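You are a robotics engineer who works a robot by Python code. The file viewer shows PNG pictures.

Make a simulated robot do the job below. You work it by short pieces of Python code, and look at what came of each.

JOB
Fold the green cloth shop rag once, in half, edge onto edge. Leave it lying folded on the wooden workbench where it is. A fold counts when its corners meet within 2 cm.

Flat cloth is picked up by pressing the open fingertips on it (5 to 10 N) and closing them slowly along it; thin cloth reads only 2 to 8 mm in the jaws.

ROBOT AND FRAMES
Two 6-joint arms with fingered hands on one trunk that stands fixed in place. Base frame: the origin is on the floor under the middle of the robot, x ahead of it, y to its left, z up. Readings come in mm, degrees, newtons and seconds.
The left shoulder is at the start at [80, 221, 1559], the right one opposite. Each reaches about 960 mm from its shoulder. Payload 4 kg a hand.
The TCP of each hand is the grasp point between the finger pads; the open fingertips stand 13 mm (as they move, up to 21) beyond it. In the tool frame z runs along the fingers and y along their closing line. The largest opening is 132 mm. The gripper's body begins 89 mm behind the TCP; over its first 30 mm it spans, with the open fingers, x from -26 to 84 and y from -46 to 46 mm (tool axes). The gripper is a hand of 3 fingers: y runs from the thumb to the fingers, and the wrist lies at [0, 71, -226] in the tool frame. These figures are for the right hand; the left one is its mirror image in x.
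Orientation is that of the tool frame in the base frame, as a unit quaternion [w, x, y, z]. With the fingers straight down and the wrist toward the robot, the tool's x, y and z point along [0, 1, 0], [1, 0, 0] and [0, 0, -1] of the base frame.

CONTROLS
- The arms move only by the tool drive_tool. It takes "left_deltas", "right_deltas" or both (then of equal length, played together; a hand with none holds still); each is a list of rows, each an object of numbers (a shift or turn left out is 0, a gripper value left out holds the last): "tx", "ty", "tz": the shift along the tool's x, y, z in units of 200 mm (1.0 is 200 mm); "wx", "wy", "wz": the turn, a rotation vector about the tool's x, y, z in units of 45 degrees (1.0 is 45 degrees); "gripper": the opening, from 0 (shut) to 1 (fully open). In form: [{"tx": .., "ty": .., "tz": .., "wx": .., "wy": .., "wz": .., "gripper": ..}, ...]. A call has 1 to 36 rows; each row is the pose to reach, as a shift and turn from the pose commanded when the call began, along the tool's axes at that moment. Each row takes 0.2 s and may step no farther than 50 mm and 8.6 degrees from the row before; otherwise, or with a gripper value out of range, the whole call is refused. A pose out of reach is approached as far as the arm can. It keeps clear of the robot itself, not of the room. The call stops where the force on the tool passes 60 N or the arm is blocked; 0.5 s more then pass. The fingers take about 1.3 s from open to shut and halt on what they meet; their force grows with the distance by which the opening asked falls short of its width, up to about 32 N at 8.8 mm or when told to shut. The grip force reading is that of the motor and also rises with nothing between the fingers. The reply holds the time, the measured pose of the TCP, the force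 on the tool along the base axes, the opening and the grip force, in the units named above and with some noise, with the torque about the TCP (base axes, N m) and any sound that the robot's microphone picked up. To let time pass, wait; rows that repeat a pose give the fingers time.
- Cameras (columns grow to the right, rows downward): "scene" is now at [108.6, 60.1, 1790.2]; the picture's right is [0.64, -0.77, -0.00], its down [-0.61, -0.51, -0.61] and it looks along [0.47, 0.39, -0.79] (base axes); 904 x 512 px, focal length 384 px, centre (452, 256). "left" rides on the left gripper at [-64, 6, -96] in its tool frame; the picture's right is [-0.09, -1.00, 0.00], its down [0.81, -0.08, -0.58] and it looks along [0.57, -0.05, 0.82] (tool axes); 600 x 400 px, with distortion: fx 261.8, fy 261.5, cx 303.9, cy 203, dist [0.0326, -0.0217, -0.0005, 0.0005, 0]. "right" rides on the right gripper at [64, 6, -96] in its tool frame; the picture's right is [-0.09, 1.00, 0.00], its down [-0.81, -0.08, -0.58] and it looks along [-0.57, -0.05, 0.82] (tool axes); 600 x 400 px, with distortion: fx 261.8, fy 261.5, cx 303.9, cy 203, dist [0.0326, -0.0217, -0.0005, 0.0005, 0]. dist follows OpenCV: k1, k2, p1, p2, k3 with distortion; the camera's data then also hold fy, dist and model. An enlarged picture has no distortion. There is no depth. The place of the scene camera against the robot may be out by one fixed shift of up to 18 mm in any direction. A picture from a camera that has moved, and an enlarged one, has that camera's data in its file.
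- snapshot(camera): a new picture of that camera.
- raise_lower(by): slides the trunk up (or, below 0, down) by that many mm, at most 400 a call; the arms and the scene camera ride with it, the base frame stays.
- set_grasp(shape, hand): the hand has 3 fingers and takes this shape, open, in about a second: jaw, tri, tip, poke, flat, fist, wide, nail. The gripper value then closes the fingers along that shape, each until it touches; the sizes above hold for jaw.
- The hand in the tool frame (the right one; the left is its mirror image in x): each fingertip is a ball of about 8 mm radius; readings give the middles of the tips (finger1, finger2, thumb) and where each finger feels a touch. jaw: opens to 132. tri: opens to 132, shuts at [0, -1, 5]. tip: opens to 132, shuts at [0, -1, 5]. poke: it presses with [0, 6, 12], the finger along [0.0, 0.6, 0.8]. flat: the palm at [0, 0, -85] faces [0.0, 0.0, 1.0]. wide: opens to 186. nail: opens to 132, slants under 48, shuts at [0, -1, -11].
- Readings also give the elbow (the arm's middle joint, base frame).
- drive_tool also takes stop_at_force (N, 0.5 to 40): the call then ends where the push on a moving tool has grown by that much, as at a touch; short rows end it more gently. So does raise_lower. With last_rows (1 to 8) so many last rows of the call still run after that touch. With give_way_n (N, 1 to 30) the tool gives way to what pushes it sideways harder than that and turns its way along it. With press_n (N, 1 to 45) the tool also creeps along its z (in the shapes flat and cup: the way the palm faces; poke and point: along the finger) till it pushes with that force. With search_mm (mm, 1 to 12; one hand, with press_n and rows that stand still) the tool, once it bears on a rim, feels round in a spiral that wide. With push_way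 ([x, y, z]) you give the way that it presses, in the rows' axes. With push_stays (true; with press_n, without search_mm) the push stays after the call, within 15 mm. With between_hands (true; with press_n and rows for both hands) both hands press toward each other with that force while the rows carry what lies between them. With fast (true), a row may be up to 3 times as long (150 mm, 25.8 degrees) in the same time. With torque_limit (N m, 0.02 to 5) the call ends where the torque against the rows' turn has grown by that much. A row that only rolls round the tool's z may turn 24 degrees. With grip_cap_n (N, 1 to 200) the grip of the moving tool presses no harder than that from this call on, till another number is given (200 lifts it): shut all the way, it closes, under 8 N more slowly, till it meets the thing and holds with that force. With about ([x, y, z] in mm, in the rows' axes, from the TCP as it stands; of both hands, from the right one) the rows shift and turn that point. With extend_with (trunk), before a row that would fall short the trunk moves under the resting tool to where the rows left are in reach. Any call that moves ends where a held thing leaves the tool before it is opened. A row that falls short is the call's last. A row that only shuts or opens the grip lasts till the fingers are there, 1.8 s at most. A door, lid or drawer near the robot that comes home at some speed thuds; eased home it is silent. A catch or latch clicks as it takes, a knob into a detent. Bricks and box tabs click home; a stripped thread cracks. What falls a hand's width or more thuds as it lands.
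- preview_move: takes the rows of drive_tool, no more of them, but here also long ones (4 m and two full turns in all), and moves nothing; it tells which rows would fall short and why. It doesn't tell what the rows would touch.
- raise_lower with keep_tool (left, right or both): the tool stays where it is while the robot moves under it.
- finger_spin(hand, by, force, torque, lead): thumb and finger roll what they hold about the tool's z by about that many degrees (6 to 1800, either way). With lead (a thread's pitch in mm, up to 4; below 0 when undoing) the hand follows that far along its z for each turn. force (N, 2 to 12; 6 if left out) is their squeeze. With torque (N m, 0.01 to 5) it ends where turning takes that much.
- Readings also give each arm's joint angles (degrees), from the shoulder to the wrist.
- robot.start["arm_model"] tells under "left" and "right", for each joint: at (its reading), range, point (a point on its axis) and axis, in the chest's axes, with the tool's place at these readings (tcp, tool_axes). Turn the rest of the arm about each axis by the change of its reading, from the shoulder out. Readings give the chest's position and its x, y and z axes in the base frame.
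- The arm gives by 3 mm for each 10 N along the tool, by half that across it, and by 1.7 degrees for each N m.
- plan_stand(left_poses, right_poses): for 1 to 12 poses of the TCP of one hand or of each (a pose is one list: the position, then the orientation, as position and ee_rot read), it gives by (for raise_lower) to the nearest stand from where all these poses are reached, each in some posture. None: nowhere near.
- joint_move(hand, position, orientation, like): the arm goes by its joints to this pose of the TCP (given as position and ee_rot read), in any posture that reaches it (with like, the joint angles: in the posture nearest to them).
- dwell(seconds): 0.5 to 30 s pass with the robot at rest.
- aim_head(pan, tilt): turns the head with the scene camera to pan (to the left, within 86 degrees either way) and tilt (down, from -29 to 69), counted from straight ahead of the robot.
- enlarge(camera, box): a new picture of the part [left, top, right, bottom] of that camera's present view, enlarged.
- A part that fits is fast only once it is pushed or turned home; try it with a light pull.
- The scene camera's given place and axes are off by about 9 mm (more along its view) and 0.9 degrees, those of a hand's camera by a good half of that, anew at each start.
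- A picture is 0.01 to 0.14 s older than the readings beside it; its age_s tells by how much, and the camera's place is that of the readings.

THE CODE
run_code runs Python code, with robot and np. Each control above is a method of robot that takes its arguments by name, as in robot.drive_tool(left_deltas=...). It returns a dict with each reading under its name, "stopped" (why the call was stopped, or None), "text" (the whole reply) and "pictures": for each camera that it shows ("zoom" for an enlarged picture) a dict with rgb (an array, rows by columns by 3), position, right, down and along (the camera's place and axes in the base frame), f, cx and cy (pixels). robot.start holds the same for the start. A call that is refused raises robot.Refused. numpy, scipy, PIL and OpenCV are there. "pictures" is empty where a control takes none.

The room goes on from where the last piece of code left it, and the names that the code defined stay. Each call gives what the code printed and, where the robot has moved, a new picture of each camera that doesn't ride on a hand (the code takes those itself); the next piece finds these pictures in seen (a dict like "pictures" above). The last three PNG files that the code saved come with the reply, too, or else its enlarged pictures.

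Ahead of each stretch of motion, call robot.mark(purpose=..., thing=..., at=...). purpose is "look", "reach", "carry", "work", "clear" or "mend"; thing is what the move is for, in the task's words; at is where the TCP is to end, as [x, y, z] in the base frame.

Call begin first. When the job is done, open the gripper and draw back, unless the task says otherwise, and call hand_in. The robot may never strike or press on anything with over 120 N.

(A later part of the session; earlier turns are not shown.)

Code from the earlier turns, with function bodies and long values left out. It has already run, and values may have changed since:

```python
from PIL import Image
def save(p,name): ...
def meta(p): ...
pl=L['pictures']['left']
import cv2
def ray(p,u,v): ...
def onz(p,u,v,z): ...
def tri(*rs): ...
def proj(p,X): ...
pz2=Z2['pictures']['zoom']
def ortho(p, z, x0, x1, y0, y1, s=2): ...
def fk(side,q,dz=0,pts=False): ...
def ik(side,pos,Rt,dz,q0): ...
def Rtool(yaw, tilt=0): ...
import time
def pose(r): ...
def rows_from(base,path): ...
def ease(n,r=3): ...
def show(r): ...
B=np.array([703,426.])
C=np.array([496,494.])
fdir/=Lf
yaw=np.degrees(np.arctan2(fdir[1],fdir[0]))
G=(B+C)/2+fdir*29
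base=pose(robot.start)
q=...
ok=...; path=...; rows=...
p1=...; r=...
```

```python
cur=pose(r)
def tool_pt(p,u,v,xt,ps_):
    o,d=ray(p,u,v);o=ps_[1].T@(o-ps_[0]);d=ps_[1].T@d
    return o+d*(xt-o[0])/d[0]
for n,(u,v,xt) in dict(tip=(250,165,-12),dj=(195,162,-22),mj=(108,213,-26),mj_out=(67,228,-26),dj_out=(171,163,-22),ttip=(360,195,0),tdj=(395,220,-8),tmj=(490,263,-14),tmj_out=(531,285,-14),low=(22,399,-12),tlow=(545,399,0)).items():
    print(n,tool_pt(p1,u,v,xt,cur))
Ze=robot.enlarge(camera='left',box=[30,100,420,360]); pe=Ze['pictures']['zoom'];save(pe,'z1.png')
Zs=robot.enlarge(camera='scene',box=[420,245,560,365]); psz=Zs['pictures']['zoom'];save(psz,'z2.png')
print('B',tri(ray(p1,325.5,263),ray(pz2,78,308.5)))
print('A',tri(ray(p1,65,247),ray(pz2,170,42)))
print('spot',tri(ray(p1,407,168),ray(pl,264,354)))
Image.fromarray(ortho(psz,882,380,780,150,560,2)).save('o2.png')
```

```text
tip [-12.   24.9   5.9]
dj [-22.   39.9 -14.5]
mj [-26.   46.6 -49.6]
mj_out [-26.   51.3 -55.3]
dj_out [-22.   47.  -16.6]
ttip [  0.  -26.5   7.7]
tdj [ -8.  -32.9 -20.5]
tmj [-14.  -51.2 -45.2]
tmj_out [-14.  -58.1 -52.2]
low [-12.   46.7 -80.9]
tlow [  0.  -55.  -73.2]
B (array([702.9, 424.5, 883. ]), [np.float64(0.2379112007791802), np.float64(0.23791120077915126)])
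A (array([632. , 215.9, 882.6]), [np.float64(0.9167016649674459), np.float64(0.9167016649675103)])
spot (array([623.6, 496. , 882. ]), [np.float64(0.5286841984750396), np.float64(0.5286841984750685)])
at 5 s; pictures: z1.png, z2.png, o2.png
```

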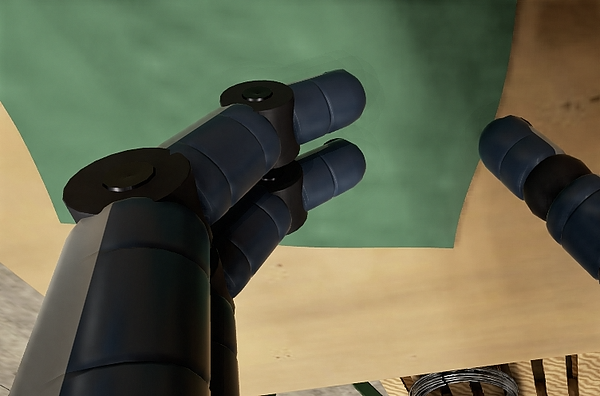

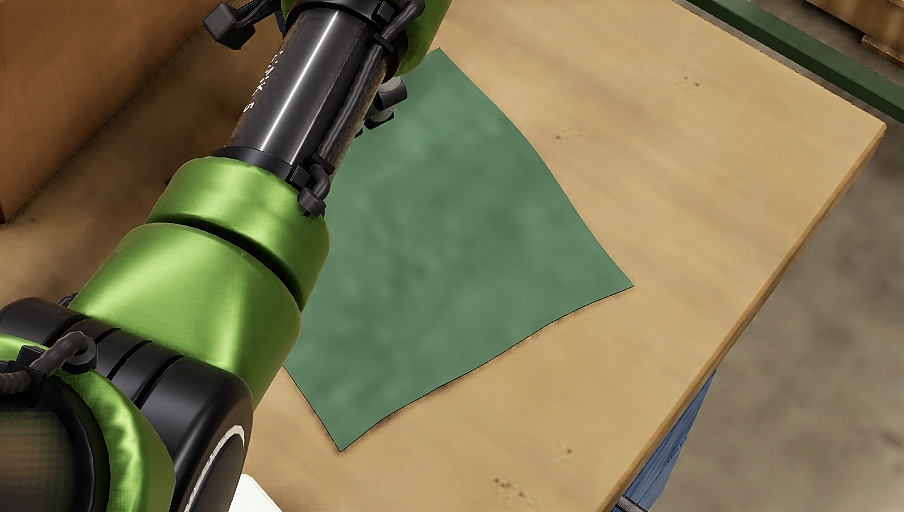

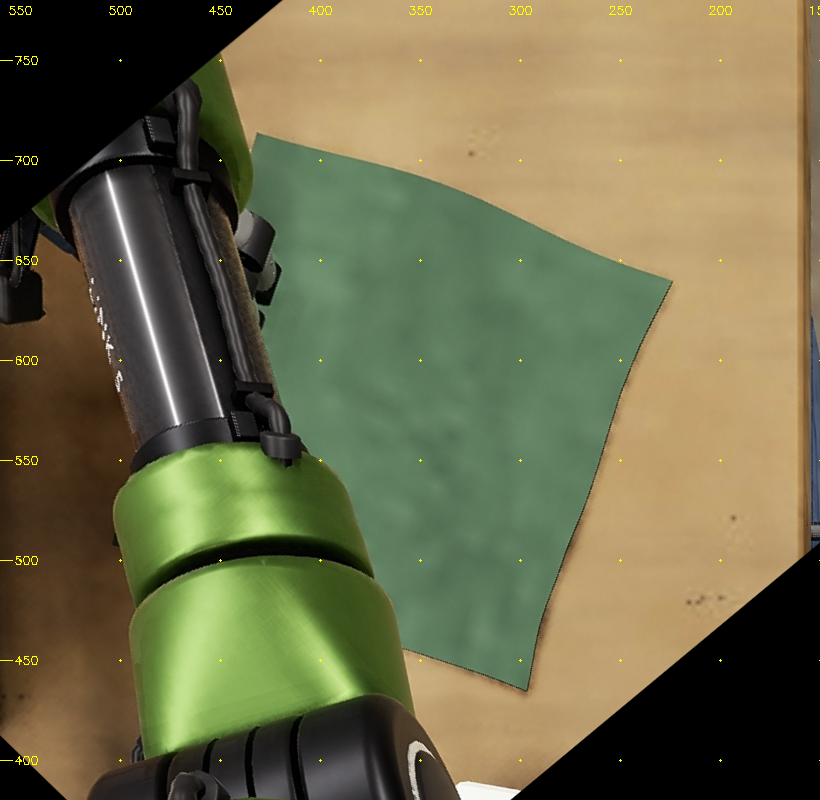

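```python
def greenmask(rgb):
    a=rgb.astype(int);return (a[...,1]>a[...,0]+8)&(a[...,1]>a[...,2]+3)
m=greenmask(p1['rgb'])
E=[]
for v in range(10,260,10):
    us=np.where(m[v,290:420])[0]
    if len(us): E.append(onz(p1,290+us.max()+.5,v,883))
E=np.array(E);f3=np.r_[fdir,0];e3=np.array([-fdir[1],fdir[0],0])
M0=np.r_[(B+C)/2,883]
fe=np.c_[(E-M0)@e3,(E-M0)@f3];print(fe.T)
edge_f=np.interp(0,fe[:,0],fe[:,1]);print('edge',edge_f)
Gp=M0+f3*(edge_f+6+25.8);Gp[2]=901;print(Gp)
Rg=Rtool(yaw)
path=[(cur[0]+(Gp-cur[0])*s,Rg,None) for s in ease(6,2)]
robot.mark(purpose='reach',thing='green cloth shop rag',at=[float(x) for x in Gp])
r=robot.drive_tool(left_deltas=rows_from(cur,path));show(r)
p2=robot.snapshot(camera='left')['pictures']['left'];save(p2,'l1.png')
```

```text
[[-71.4 -67.4 -63.3 -59.  -54.5 -50.  -45.2 -40.3 -35.1 -29.7 -24.1 -18.2
  -12.   -5.5   1.3   8.5  16.   23.9  32.6  41.3  50.7  60.6  71.   82.
   93.6]
 [  1.4   1.4   0.9   0.3   0.3  -0.8  -0.9  -2.6  -2.8  -3.5  -4.2  -5.
   -5.7  -5.9  -6.1  -6.4  -5.9  -6.1  -2.   -2.9  -2.2  -0.8   0.7   1.5
    1.5]]
edge -6.106030594976507
[591.2 435.7 901. ]
stopped None
time_s 6.8
left_position [589.8, 438.2, 900.6]
left_ee_rot [0.003, 0.987, -0.162, 0.0]
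left_wrist_force [0.0, 0.4, 0.3]
left_moment [-0.01, 0.02, -0.01]
left_finger_gap 33.8
left_grip_force 0.1
left_fingertips [[-12.5, 23.8, 5.4], [12.5, 23.9, 4.9], [0.5, -25.8, 4.9]]
left_joint angles [17.3, 21.9, 0.0, 58.2, -36.7, -59.6, -112.7]
chest position [5.2, 0.1, 1559.3]
at 7 s; pictures: scene, l1.png
```

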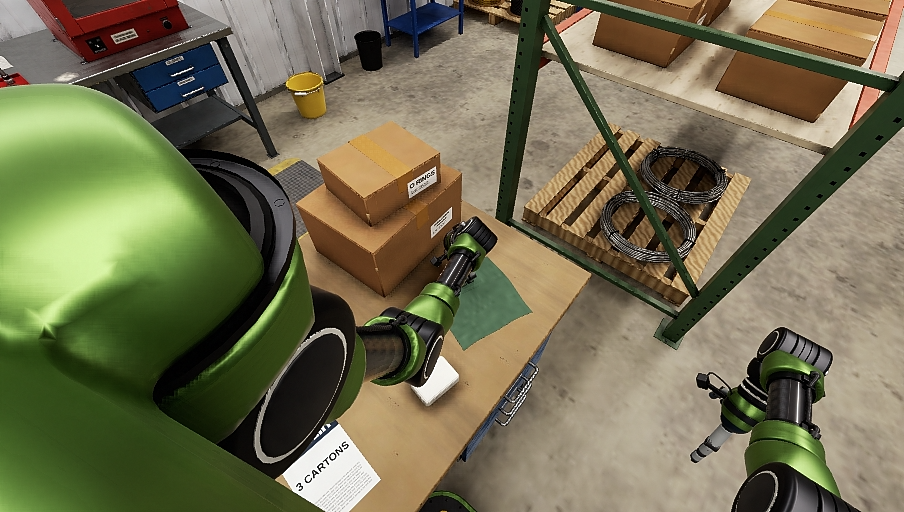

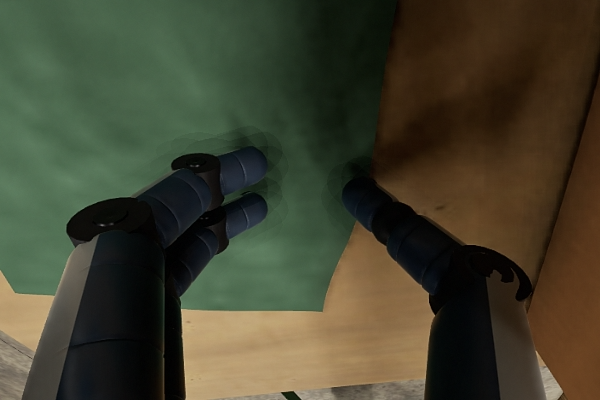

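```python
cur=pose(r)
m=greenmask(p2['rgb'])
for v in (120,140,160,230,250):
    us=np.where(m[v,290:420])[0]
    if len(us): print(v,cur[1].T@(onz(p2,290+us.max()+.5,v,883)-cur[0]))
g0=34/132
rows=[dict(ty=0.5/200),dict(ty=1.5/200)]+[dict(ty=1.5/200)]*5+[dict(ty=1.5/200,gripper=float(g0*(1-i/10))) for i in range(1,11)]+[dict(ty=1.5/200,gripper=0.)]*2
robot.mark(purpose='work',thing='green cloth shop rag',at=[589.5,436.8,895.])
r=robot.drive_tool(left_deltas=rows,press_n=7);print(r['text'])
p3=robot.snapshot(camera='left')['pictures']['left'];save(p3,'l1.png')
Zs=robot.enlarge(camera='scene',box=[420,245,560,365]); psz=Zs['pictures']['zoom'];save(psz,'z2.png')
```

```text
120 [-29.2 -27.1  17.4]
140 [-20.2 -28.   17.4]
160 [ -9.8 -24.3  17.4]
230 [ 34.4 -28.6  17.5]
250 [ 50.8 -26.8  17.5]
time_s: 13.9
left_position: [589.6, 436.7, 892.2]
left_ee_rot: [0.003, 0.987, -0.162, 0.001]
left_wrist_force: [-0.5, -0.2, 6.6]
left_mean force: [-0.28, -0.21, 6.46]
left_moment: [-0.01, 0.03, -0.02]
left_finger_gap: 5.9
left_grip_force: 32.8
left_shape: jaw
left_fingertips: [[-11.6, 5.1, 2.4], [12.0, 5.8, 3.4], [-0.2, -5.1, 0.8]]
left_joint angles: [17.1, 22.5, 0.0, 55.7, -37.5, -58.1, -111.1]
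left_elbow: [249.7, 273.2, 1227.4]
right_position: [598.8, -221.4, 943.7]
right_ee_rot: [0.0, 0.708, 0.707, -0.001]
right_wrist_force: [-1.0, 0.3, -0.2]
right_mean force: [-0.01, -0.01, 0.03]
right_moment: [-0.01, 0.03, -0.02]
right_finger_gap: 132.2
right_grip_force: 0.1
right_shape: jaw
right_fingertips: [[12.2, 73.9, 4.8], [-12.4, 74.2, 4.5], [0.2, -74.9, 4.2]]
right_joint angles: [0.0, 39.1, 0.0, 36.7, 0.0, -115.8, 0.0]
right_elbow: [345.7, -222.0, 1290.4]
left joints allow a turn about the tool's z of: [40.0, -50.0]
trunk travel left (down, up): [-811.0, 29.0]
chest position: [4.7, -0.3, 1558.4]
chest axes: [[1.0, 0.0, -0.0026], [0.0, 1.0, 0.0001], [0.0026, -0.0001, 1.0]]
head pan, tilt: [39.8, 52.1]
at 14 s; pictures: scene, l1.png, z2.png
```

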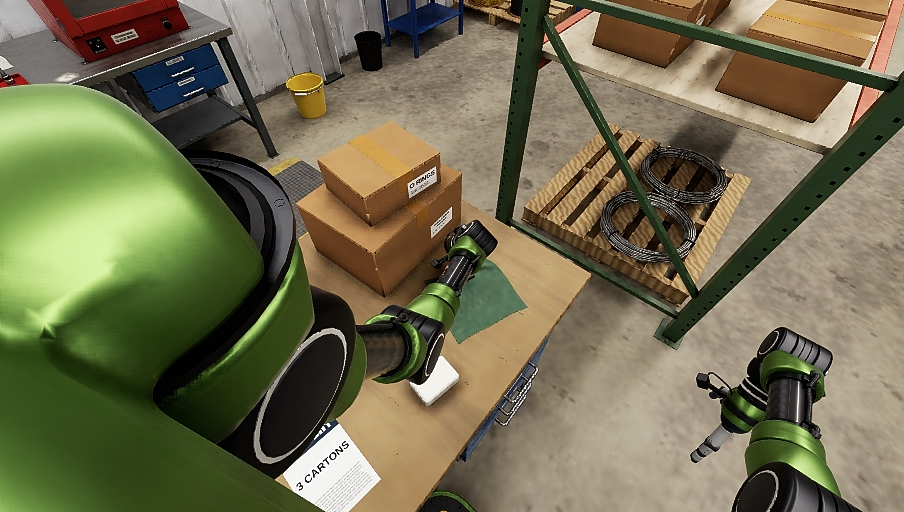

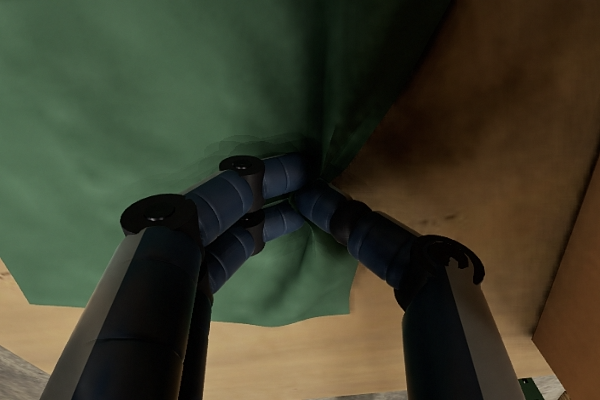

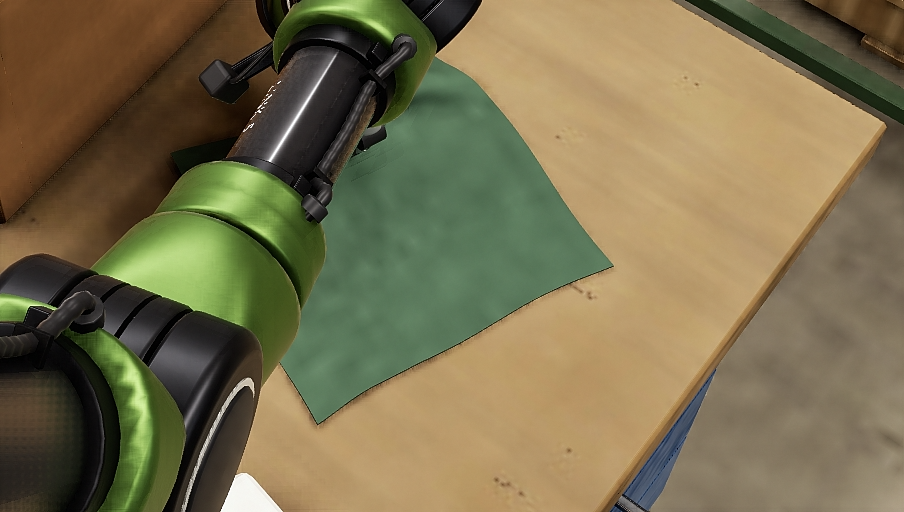

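```python
off=np.array([8.5,8,0])
for n,q in dict(A=(613,266.5),D=(318,424.5),C=(171,152)).items(): print(n,onz(psz,*q,883)-off)
for n,q in dict(A0=(633.5,286),D0=(340,451.5),B0=(439.5,48)).items(): print(n,onz(psz,*q,883)-off)
print('hand A',onz(p3,29,304,883),'B',onz(p3,349.5,314,883))
Ze=robot.enlarge(camera='left',box=[200,90,440,250]); pe=Ze['pictures']['zoom'];save(np.clip(pe['rgb'],0,255) is None or dict(rgb=(255*(pe['rgb']/255.)**0.6).astype(np.uint8)),'z1.png')
Ze=robot.enlarge(camera='left',box=[200,180,440,340]); pe=Ze['pictures']['zoom'];save(dict(rgb=(255*(pe['rgb']/255.)**0.6).astype(np.uint8)),'z2.png')
Image.fromarray((255*(ortho(p3,883,480,780,180,580,2)/255.)**0.7).astype(np.uint8)).save('o1.png')
```

```text
A [633.4 233.  883. ]
D [430.5 308.9 883. ]
C [519.1 507.6 883. ]
A0 [629.8 215.4 883. ]
D0 [425.5 288.2 883. ]
B0 [704.  422.2 883. ]
hand A [636.8 233.8 883. ] B [697.1 442.  883. ]
at 14 s; pictures: z1.png, z2.png, o1.png
```

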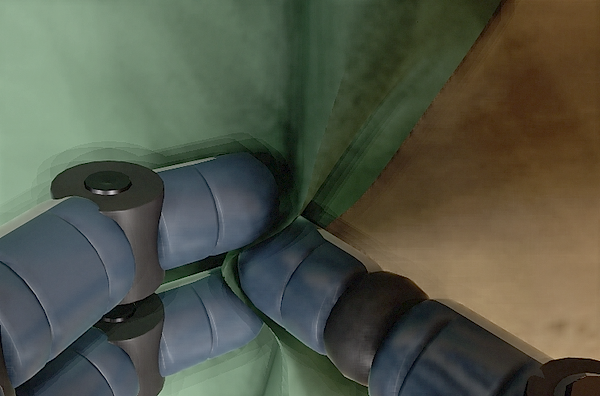

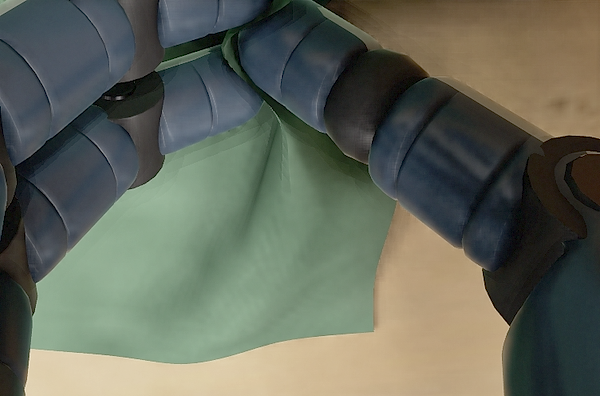

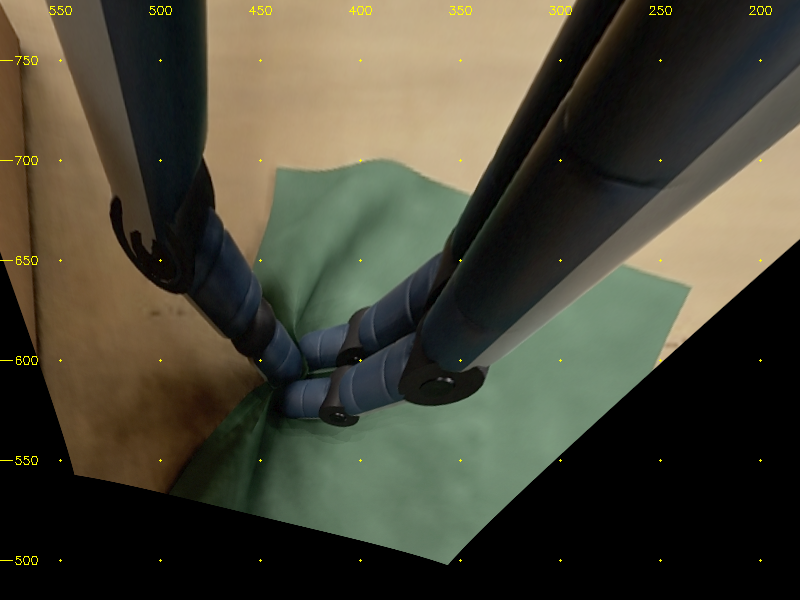

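```python
cur=pose(r);P0=cur[0].copy()
A1=np.array([636,234.,883]);D1=np.array([431,309.,883])
f3=(A1+D1)/2-P0;f3[2]=0;print(np.linalg.norm(f3));f3/=np.linalg.norm(f3);print(f3*100)
e3=np.array([-f3[1],f3[0],0]);up=np.array([0,0,1.])
path=[]
for u in ease(10,2):
    s=32*u**1.5;h=52*u
    path.append((P0+f3*s+up*h,Rtool(yaw,-8*u**1.5),None))
robot.mark(purpose='work',thing='green cloth shop rag',at=[float(x) for x in path[-1][0]])
r=robot.drive_tool(left_deltas=rows_from(cur,path));show(r)
def gam(p,g=0.7): return dict(rgb=(255*(p['rgb']/255.)**g).astype(np.uint8))
p4=robot.snapshot(camera='left')['pictures']['left'];save(gam(p4),'l1.png')
Zs=robot.enlarge(camera='scene',box=[420,245,560,365]); psz=Zs['pictures']['zoom'];save(psz,'z2.png')
```

```text
174.46561265762375
[-32.2 -94.7   0. ]
stopped None
time_s 16.4
left_position [578.4, 406.0, 941.6]
left_ee_rot [-0.07, 0.984, -0.166, 0.011]
left_wrist_force [-0.5, 0.3, -0.1]
left_moment [-0.01, -0.03, 0.0]
left_finger_gap 5.9
left_grip_force 32.3
left_fingertips [[-11.6, 5.1, 2.4], [12.0, 5.8, 3.4], [-0.2, -5.1, 0.8]]
left_joint angles [10.8, 14.4, 0.0, 73.9, -44.6, -67.0, -109.7]
chest position [4.6, 0.2, 1559.0]
at 18 s; pictures: scene, l1.png, z2.png
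```

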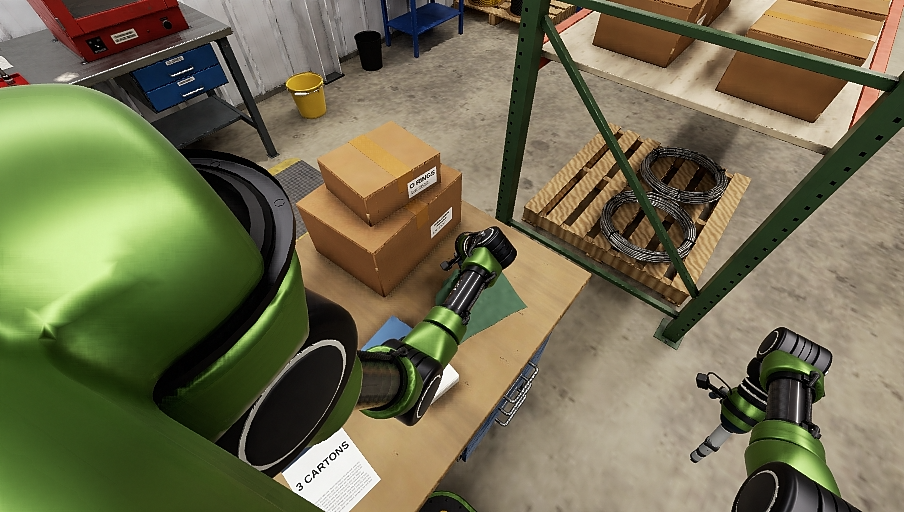

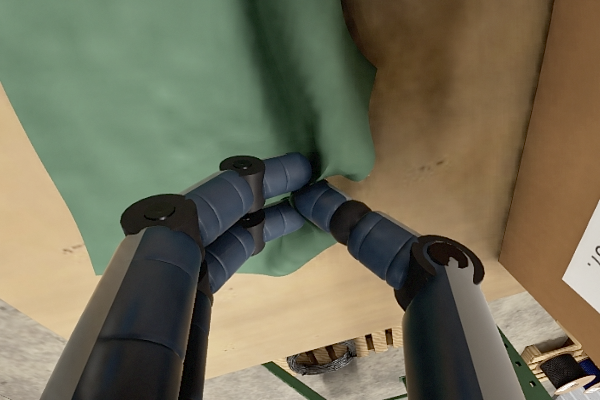

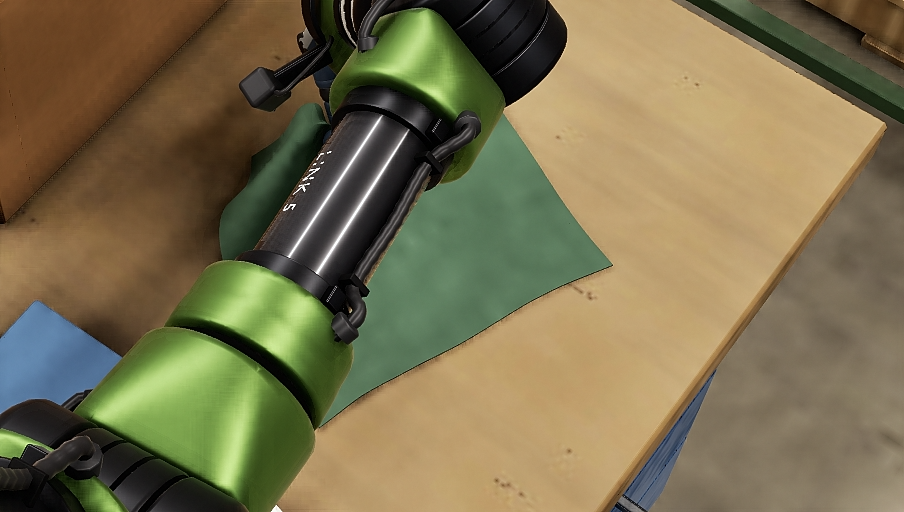

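```python
Ze=robot.enlarge(camera='left',box=[180,0,480,200]); pe=Ze['pictures']['zoom'];save(gam(pe,.6),'z1.png')
Ze=robot.enlarge(camera='left',box=[200,150,410,290]); pe2=Ze['pictures']['zoom'];save(gam(pe2,.6),'z2.png')
Zs=robot.enlarge(camera='scene',box=[415,255,500,320]); psz=Zs['pictures']['zoom'];save(gam(psz,.6),'z3.png')
```

```text
at 23 s; pictures: z1.png, z2.png, z3.png
```

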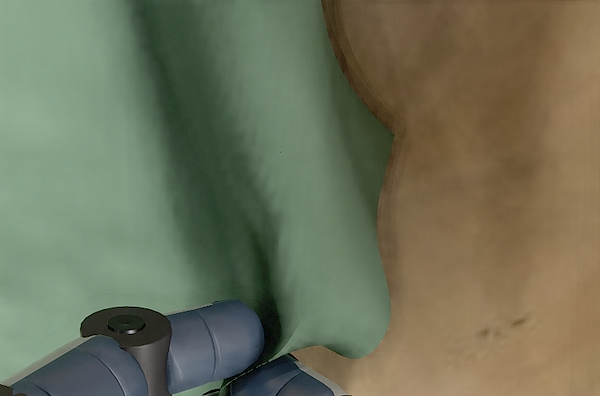

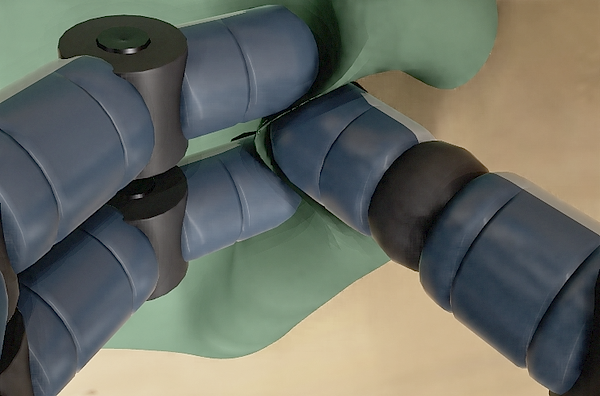

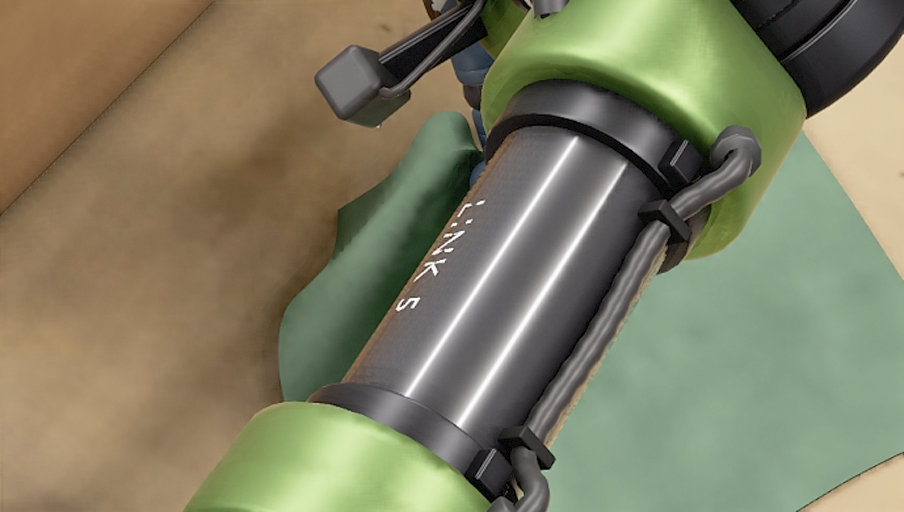

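```python
X,err=tri(ray(pe,395,133),ray(psz,337,210));print('C',X,err)
ps4=psz;pe4=pe
def loc(X): d=np.array(X)-np.r_[P0[:2],883];return np.array([d@e3,d@f3,d[2]])
o,d=ray(psz,337,210);X,err=tri(ray(pe,395,133),(o-off,d));print('C',X,loc(X),err)
X,err=tri(ray(pe,372,352),(ray(psz,445,113)[0]-off,ray(psz,445,113)[1]));print('hump',X,loc(X),err)
print('pinch-time corners',loc([519.1,507.6,883]),loc([697.1,442,883]),loc(A1),loc(D1),loc(pose(r)[0]))
import scipy.sparse as sp
class Cloth:
    def __init__(s,lg=0.018,n=23,shear=0.1,mu=0.6,L=0.22):
        s.n=n;a=L/(n-1);s.a=a;s.mu=mu
        I,J=np.meshgrid(np.arange(n),np.arange(n),indexing='ij') # I along f from held edge, J along e
        s.x=np.stack([(J-(n-1)/2)*a,I*a-0.031,0*I],-1).reshape(-1,3).astype(float)
        s.v=np.zeros_like(s.x);idx=np.arange(n*n).reshape(n,n);s.idx=idx
        w=np.ones(n);w[[0,-1]]=.5;s.m=(np.outer(w,w)*a*a).reshape(-1,1)
        k=300.
        E=[np.c_[idx[:-1].ravel(),idx[1:].ravel()],np.c_[idx[:,:-1].ravel(),idx[:,1:].ravel()],np.c_[idx[:-1,:-1].ravel(),idx[1:,1:].ravel()],np.c_[idx[1:,:-1].ravel(),idx[:-1,1:].ravel()]]
        s.k=np.concatenate([np.full(len(E[0])+len(E[1]),k),np.full(len(E[2])*2,k*shear)])
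        E=np.vstack(E);ne=len(E)
        s.D=sp.csr_matrix((np.r_[np.ones(ne),-np.ones(ne)],(np.r_[np.arange(ne),np.arange(ne)],np.r_[E[:,1],E[:,0]])),shape=(ne,n*n));s.DT=s.D.T.tocsr()
        s.l0=np.linalg.norm(s.D@s.x,axis=1)
        d2=sp.diags([1,-2,1],[0,1,2],shape=(n-2,n));d1=sp.diags([-1,1],[0,1],shape=(n-1,n));W=sp.diags(np.sqrt(w))
        Bx=sp.kron(d2,W);By=sp.kron(W,d2);Bxy=sp.kron(d1,d1)
        s.K=(9.81*lg**3/a**2*(Bx.T@Bx+By.T@By+2*Bxy.T@Bxy)).tocsr()
        s.dt=1.5e-4
    def step(s,pin=None,pos=None,sph=None):
        d=s.D@s.x;l=np.sqrt((d*d).sum(1))
        F=-(s.DT@(d*(s.k*(1-s.l0/l))[:,None]))-s.K@(s.x+s.v*4e-4)
        s.v+=s.dt*(F/s.m);s.v[:,2]-=9.81*s.dt;s.v*=1-8*s.dt
        dn=np.maximum(0,-s.x[:,2]/s.dt-s.v[:,2]);s.v[:,2]+=dn
        vt=np.sqrt(s.v[:,0]**2+s.v[:,1]**2)+1e-12;s.v[:,:2]*=np.maximum(0,1-s.mu*dn/vt)[:,None]
        if sph is not None:
            for c,rad in sph:
                q=s.x+s.v*s.dt-c;dd=np.sqrt((q*q).sum(1));h=dd<rad
                if h.any(): s.v[h]+=q[h]*((rad-dd[h])/dd[h]/s.dt*0.2)[:,None]
        if pin is not None: s.v[pin]=(pos-s.x[pin])/s.dt
        s.x+=s.dt*s.v
def pinch(c):
    n=c.n;mid=n//2
    # centre line loop, (f,z) relative to bench under TCP
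    loop={0:(-.006,.001),1:(-.002,.009),2:(-.001,.019),3:(.003,.020),4:(.002,.010),5:(.007,.002)}
    pin=[];tg=[]
    for i,(y,z) in loop.items():
        for j in ((0,) if i in(0,2,3) else (-1,0,1)):
            pin.append(c.idx[i,mid+j]);tg.append([j*c.a*(.9 if i==1 else 1),y-(.002*abs(j) if i==1 else 0),z])
    pin=np.array(pin);tg=np.array(tg);x0=c.x[pin].copy();N=int(.7/c.dt)
    for k in range(N+1500):
        u=min(1,k/N);p=x0+(tg-x0)*u;p[:,2]=tg[:,2]*np.sqrt(1-(1-u)**2)
        c.step(pin,p)
    c.pin=pin;c.rel=tg-[0,0,.009];c.st=np.array([0,.009,0.])
def move(c,way,T):
    # way: list of (s,z of TCP above bench,tilt deg) in m
    W=np.vstack([c.st,way]);N=int(T/c.dt);t=np.linspace(0,len(W)-1,N)
    S=np.stack([np.interp(t,np.arange(len(W)),W[:,i]) for i in range(3)],1)
    for s_,z,th in S:
        a=np.radians(th);ca,sa=np.cos(a),np.sin(a)
        p=np.stack([c.rel[:,0],s_+c.rel[:,1]*ca+c.rel[:,2]*sa,z-c.rel[:,1]*sa+c.rel[:,2]*ca],1)
        c.step(c.pin,p)
    c.st=W[-1]
def corners(c): return [c.x[c.idx[i,j]]*1000 for i,j in((0,0),(0,-1),(-1,0),(-1,-1))]
import copy
sims={}
t0=time.time()
for lg,sh in [(.012,.1),(.018,.1),(.024,.1),(.018,.01)]:
    c=Cloth(lg,shear=sh);pinch(c);a=corners(c)
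    move(c,[(.032*u**1.5,.009+.05*u,8*u**1.5) for u in np.linspace(.1,1,10)]+[(.032,.059,8)]*3,1.3)
    print(lg,sh,a[0],a[2],corners(c)[0],time.time()-t0);sims[lg,sh]=c
```

```text
C [539.7 450.7 923.8] [np.float64(2.982386738680316), np.float64(2.9823867386802583)]
C [550.2 462.6 884.6] [-45.7 -11.9   1.6] [np.float64(0.876160632666721), np.float64(0.8761606326667971)]
hump [569.  429.6 954.4] [-17.2  13.3  71.4] [np.float64(0.2194739610260632), np.float64(0.21947396102615502)]
pinch-time corners [-89.6 -44.5   0. ] [100.1 -39.6   0. ] [109.1 177.    0. ] [-109.1  171.9    0. ] [-0.7 32.7 58.6]
0.012 0.1 [-101.2  -40.6    0. ] [-109.9  178.7    0. ] [-51.3 -18.9   0. ] 6.943082094192505
0.018 0.1 [-101.4  -41.     0. ] [-109.9  179.1    0. ] [-56.5 -21.    0. ] 13.973516464233398
0.024 0.1 [-101.5  -41.3    0. ] [-109.9  179.4    0. ] [-69.2 -25.   11.8] 21.095811128616333
0.018 0.01 [-103.4  -31.9    0. ] [-109.1  188.2    0. ] [-60.6 -21.2   0. ] 28.239715337753296
at 23 s; pictures: none, as the robot has not moved
```

```python
def world(c): x=c.x*1000;return np.r_[P0[:2],883]+x[:,:1]*e3+x[:,1:2]*f3+x[:,2:]*up
def quads(c):
    i=c.idx;return np.c_[i[:-1,:-1].ravel(),i[1:,:-1].ravel(),i[1:,1:].ravel(),i[:-1,1:].ravel()]
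def render(c,p,size,bg=None,wire=False):
    X=world(c);Q=quads(c);d=X-p['position'];cc=np.stack([d@p['right'],d@p['down'],d@p['along']],1)
    uv=np.c_[p['cx']+p['f']*cc[:,0]/cc[:,2],p['cy']+p['f']*cc[:,1]/cc[:,2]]
    im=np.full((size[1],size[0],3),(200,165,110),np.uint8) if bg is None else bg.copy()
    nrm=np.cross(X[Q[:,2]]-X[Q[:,0]],X[Q[:,3]]-X[Q[:,1]]);nrm/=np.linalg.norm(nrm,axis=1)[:,None]+1e-9
    dist=np.linalg.norm(d[Q].mean(1),axis=1)+np.arange(len(Q))*0.004*(1)
    for k in np.argsort(-dist):
        if (cc[Q[k],2]<10).any():continue
        facing=(nrm[k]@d[Q[k,0]])>0
        sh=.45+.55*abs(nrm[k]@np.array([.2,-.3,.93]))
        col=np.array((90,170,110) if facing else (110,140,220))*sh
        pts=np.round(uv[Q[k]]).astype(np.int32)
        if not wire: cv2.fillPoly(im,[pts],tuple(int(x) for x in col))
        cv2.polylines(im,[pts],True,(30,60,40),1)
    return im
def look(pos,tgt,f,w,h):
    a=np.array(tgt,float)-pos;a/=np.linalg.norm(a);rr=np.cross(a,up if abs(a[2])<.99 else -f3);rr/=np.linalg.norm(rr)
    return dict(position=np.array(pos,float),along=a,right=rr,down=np.cross(a,rr),f=f,cx=w/2,cy=h/2)
ctr=np.r_[P0[:2],883]+f3*80
def views(c):
    return np.vstack([render(c,look(ctr+up*1000,ctr,1100,300,280),(300,280)),render(c,look(ctr-e3*600+up*350-f3*300,ctr+up*20,800,300,200),(300,200))])
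for lg in (.008,):
    c=Cloth(lg,shear=.1);pinch(c);move(c,[(.032*u**1.5,.009+.05*u,8*u**1.5) for u in np.linspace(.1,1,10)]+[(.032,.059,8)]*3,1.3);sims[lg,.1]=c;print(corners(c))
ims=[np.vstack([cv2.resize(render(sims[k],p4,(600,400)),(375,250)),cv2.resize(render(sims[k],{**ps4,'position':ps4['position']-off},(904,512))[:,100:700],(375,320))]) for k in [(.008,.1),(.012,.1),(.018,.1)]]
ims.append(np.vstack([cv2.resize(gam(p4)['rgb'],(375,250)),cv2.resize(gam(ps4)['rgb'][:,100:700],(375,320))]))
Image.fromarray(np.hstack(ims)).save('s1.png')
```

```text
[array([-47. , -16.6,   0. ]), array([ 47. , -16.6,   0. ]), array([-110.,  178.,    0.]), array([110., 178.,   0.])]
at 23 s; pictures: s1.png
```

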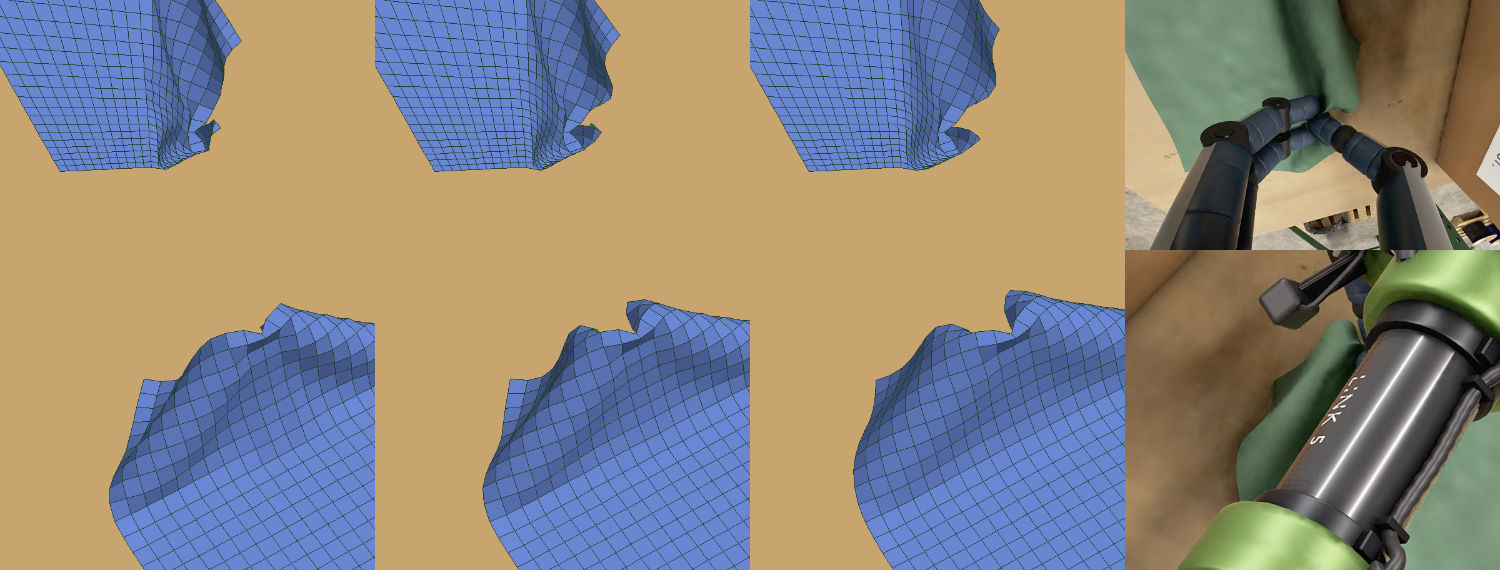

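```python
for lg in (.015,):
    c=Cloth(lg,shear=.1);pinch(c);move(c,[(.032*u**1.5,.009+.05*u,8*u**1.5) for u in np.linspace(.1,1,10)]+[(.032,.059,8)]*3,1.3);sims[lg,.1]=c
def settle(c,T=.8):
    for k in range(int(T/c.dt)):c.step()
def mm(w): return [(a/1000,b/1000,t) for a,b,t in w]
def trial(c0,way,T=1.2):
    c=copy.deepcopy(c0);ims=[]
    h=len(way)//2
    move(c,mm(way[:h]),T/2);ims.append(views(c));move(c,mm(way[h:]+[way[-1]]),T/2+.2);ims.append(views(c));settle(c,.7);ims.append(views(c))
    return c,ims
t0=time.time();out=[]
for lg in (.012,.018):
    c,ims=trial(sims[lg,.1],[(50,72,15),(75,75,25),(110,55,35),(138,22,42)]);out+=ims;print(lg,corners(c))
Image.fromarray(np.hstack(out)).save('s1.png');print(time.time()-t0)
out=[]
for lg in (.012,.018):
    c,ims=trial(sims[lg,.1],[(60,100,25),(100,120,45),(120,70,45),(138,22,42)]);out+=ims;print(lg,corners(c))
Image.fromarray(np.hstack(out)).save('s2.png');print(time.time()-t0)
```

```text
0.012 [array([-110. ,  117.8,    0. ]), array([110. , 117.8,   0. ]), array([-110. ,  177.8,    0. ]), array([110. , 177.8,   0. ])]
0.018 [array([-110. ,  118.6,    0. ]), array([110. , 118.6,  -0. ]), array([-110. ,  178.5,    0. ]), array([110. , 178.5,   0. ])]
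11.592056035995483
0.012 [array([-110. ,  117.8,    0. ]), array([110. , 117.8,  -0. ]), array([-110. ,  177.8,    0. ]), array([110. , 177.8,   0. ])]
0.018 [array([-110. ,  118.9,    0. ]), array([110. , 118.9,   0. ]), array([-110. ,  178.9,    0. ]), array([110. , 178.9,   0. ])]
24.374155282974243
at 23 s; pictures: s1.png, s2.png
```

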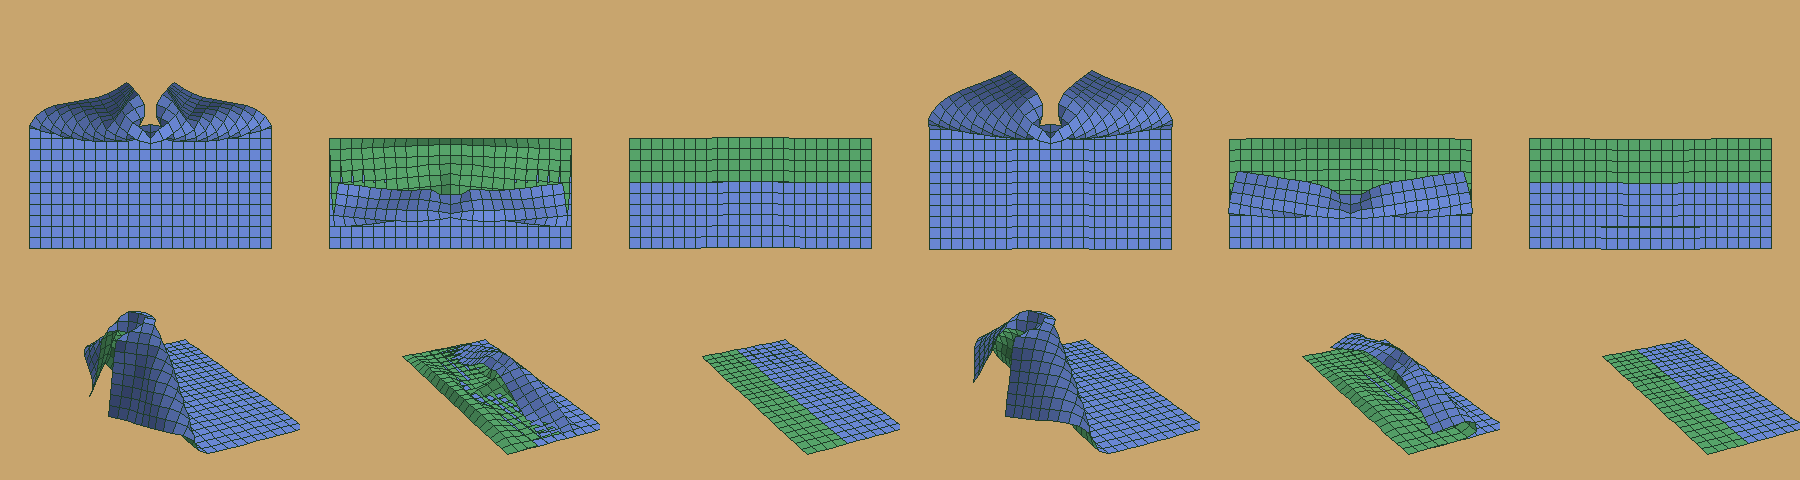

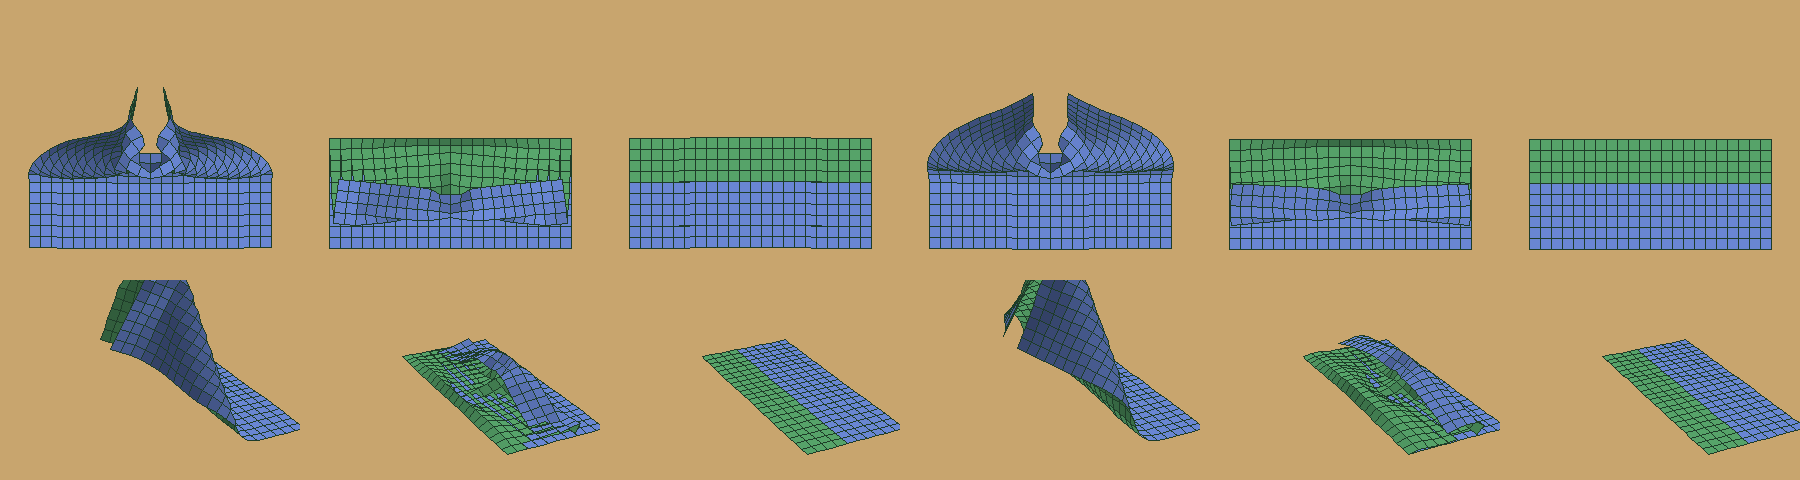

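```python
Ze=robot.enlarge(camera='left',box=[255,155,355,222]); pe=Ze['pictures']['zoom'];save(dict(rgb=cv2.resize(gam(pe,.5)['rgb'],None,fx=1.7,fy=1.7,interpolation=cv2.INTER_CUBIC)),'z1.png')
Ze=robot.enlarge(camera='left',box=[255,195,355,262]); pe=Ze['pictures']['zoom'];save(dict(rgb=cv2.resize(gam(pe,.5)['rgb'],None,fx=1.7,fy=1.7,interpolation=cv2.INTER_CUBIC)),'z2.png')
Ze=robot.enlarge(camera='left',box=[295,125,395,192]); pe=Ze['pictures']['zoom'];save(dict(rgb=cv2.resize(gam(pe,.5)['rgb'],None,fx=1.7,fy=1.7,interpolation=cv2.INTER_CUBIC)),'z3.png')
```

```text
at 24 s; pictures: z1.png, z2.png, z3.png
```

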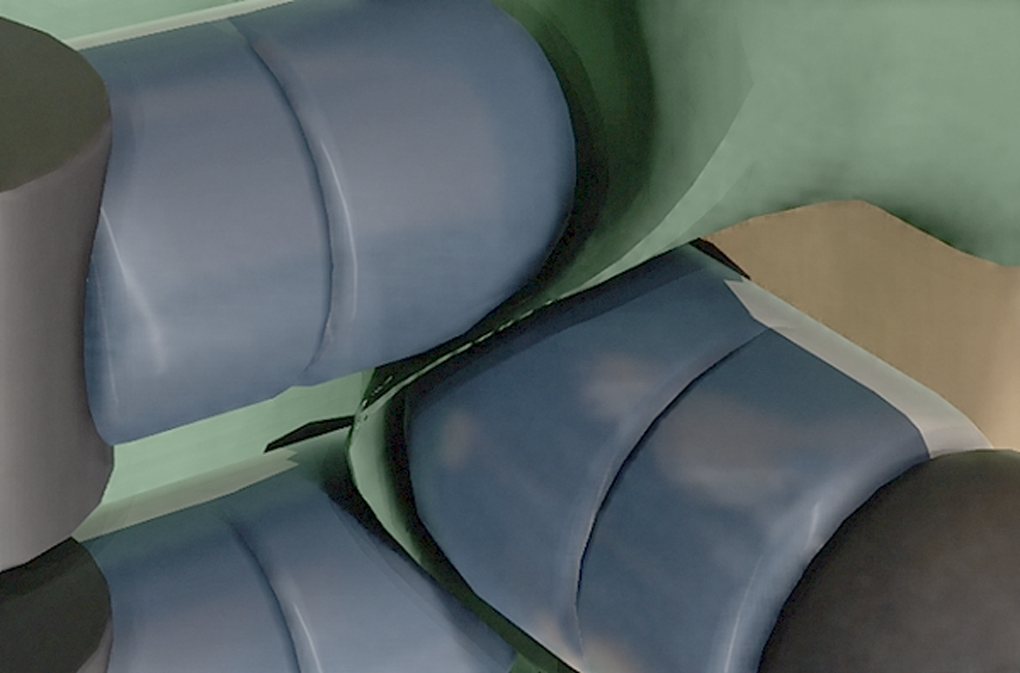

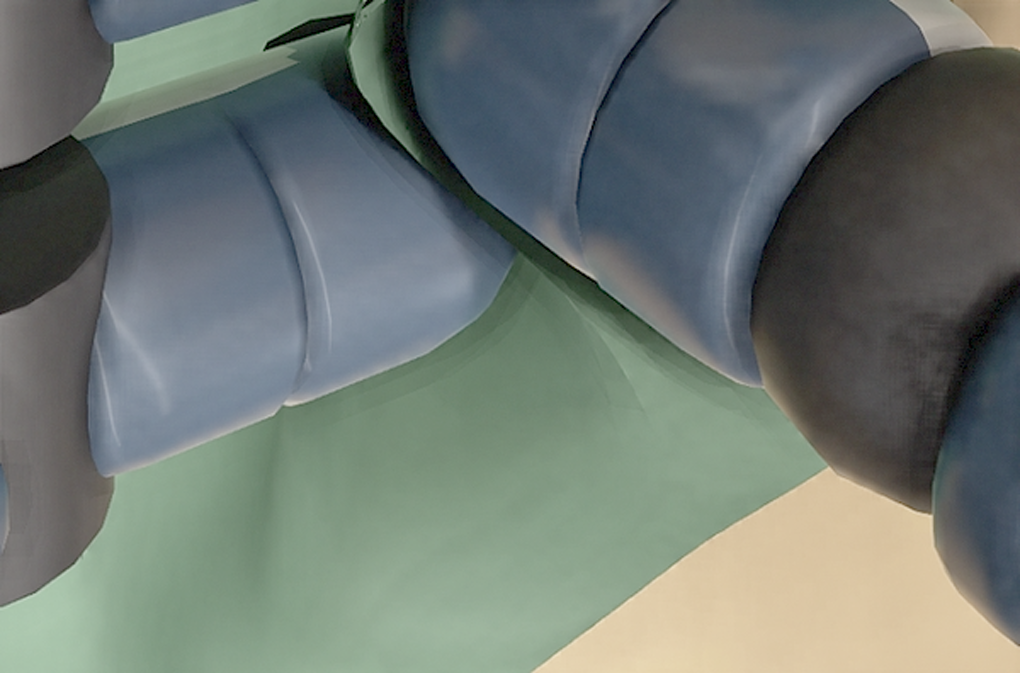

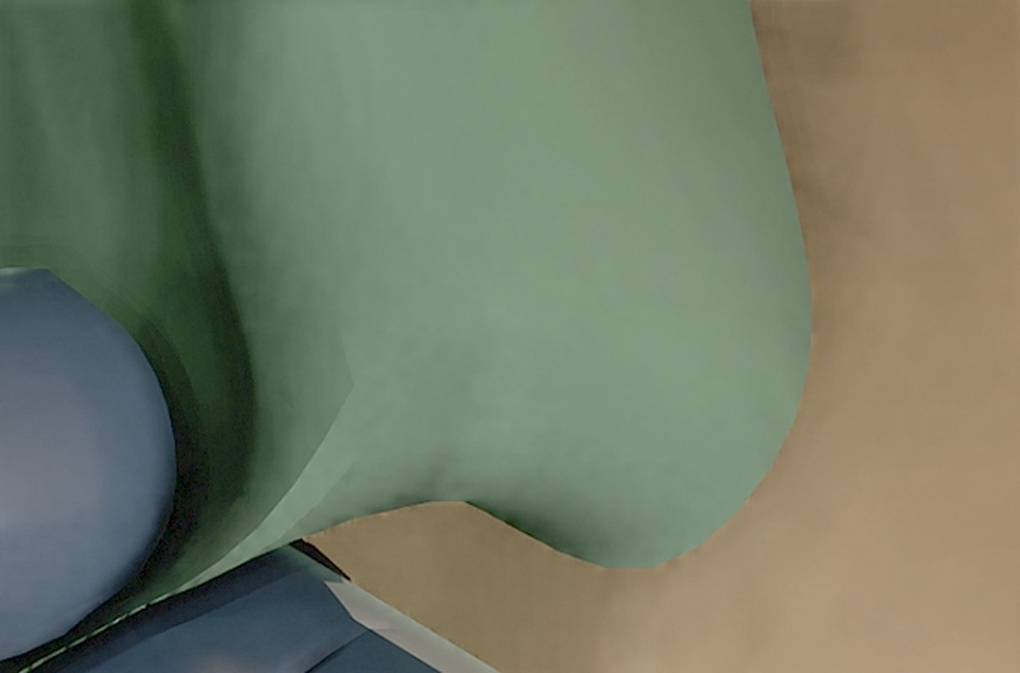

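```python
def upgrade(c,lg):
    n=c.n;w=np.ones(n);w[[0,-1]]=.5
    d2=sp.diags([1,-2,1],[0,1,2],shape=(n-2,n));d1=sp.diags([-1,1],[0,1],shape=(n-1,n));I=sp.identity(n)
    c.B2=sp.vstack([sp.kron(d2,I),sp.kron(I,d2)]).tocsr();c.B2T=c.B2.T.tocsr()
    c.bw=np.r_[np.kron(np.ones(n-2),w),np.kron(w,np.ones(n-2))]*9.81*lg**3/c.a**2
class Cloth2(Cloth):
    def step(s,pin=None,pos=None,sph=None):
        b=s.B2@s.x;sn=np.minimum(np.sqrt((b*b).sum(1))/(2*s.a),.995)+1e-6;th=2*np.arcsin(sn)
        s.v-=s.dt*(s.B2T@(b*(s.bw*(th/np.sin(th)-1))[:,None]))/s.m
        Cloth.step(s,pin,pos,sph)
def pinch2(c):
    mid=c.n//2
    loop={0:(-.006,.001),1:(.000,.007),2:(.002,.016),3:(.005,.008),4:(.009,.001)}
    pin=[];tg=[]
    for i,(y,z) in loop.items():
        for j in ((0,) if i in(0,2,4) else (-1,0,1)):
            pin.append(c.idx[i,mid+j]);tg.append([j*c.a*.88,y-.0045*abs(j),z])
    pin=np.array(pin);tg=np.array(tg);x0=c.x[pin].copy();N=int(.6/c.dt)
    for k in range(N+1000):
        u=min(1,k/N);p=x0+(tg-x0)*u;p[:,2]=tg[:,2]*np.sqrt(1-(1-u)**2)
        c.step(pin,p)
    c.pin=pin;c.rel=tg-[0,0,.009];c.st=np.array([0,.009,0.])
S2={};t0=time.time()
for lg in (.009,.013,.018):
    c=Cloth2(lg,shear=.1);upgrade(c,lg);pinch2(c);a=corners(c)
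    move(c,[(.032*u**1.5,.009+.05*u,8*u**1.5) for u in np.linspace(.1,1,10)]+[(.032,.059,8)]*3,1.1)
    print(lg,a[0],a[2],corners(c)[0],time.time()-t0);S2[lg]=c
ims=[np.vstack([cv2.resize(render(S2[k],p4,(600,400)),(375,250)),cv2.resize(render(S2[k],{**ps4,'position':ps4['position']-off},(904,512))[:,100:700],(375,320))]) for k in S2]
ims.append(np.vstack([cv2.resize(gam(p4)['rgb'],(375,250)),cv2.resize(gam(ps4)['rgb'][:,100:700],(375,320))]))
Image.fromarray(np.hstack(ims)).save('s1.png')
out=[]
for lg in (.009,.013):
    c,ims=trial(S2[lg],[(52,75,15),(78,80,25),(115,55,35),(145,22,42)]);out+=ims;print(lg,corners(c))
Image.fromarray(np.hstack(out)).save('s2.png');print(time.time()-t0)
```

```text
0.009 [-104.1  -31.4    0. ] [-110.  189.    0.] [-53.1 -10.8   0. ] 10.214396238327026
0.013 [-104.1  -31.6    0. ] [-110.  189.    0.] [-57.7 -13.3   0. ] 20.799041986465454
0.018 [-104.4  -31.9    0. ] [-110.   188.9    0. ] [-63.7 -16.7   0. ] 30.561076402664185
0.009 [array([-110. ,  112.3,    0. ]), array([110. , 112.3,   0. ]), array([-110.,  189.,    0.]), array([110., 189.,   0.])]
0.013 [array([-110.,  123.,    0.]), array([110., 123.,  -0.]), array([-110. ,  188.9,    0. ]), array([110. , 188.9,   0. ])]
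52.6672248840332
at 24 s; pictures: s1.png, s2.png
```

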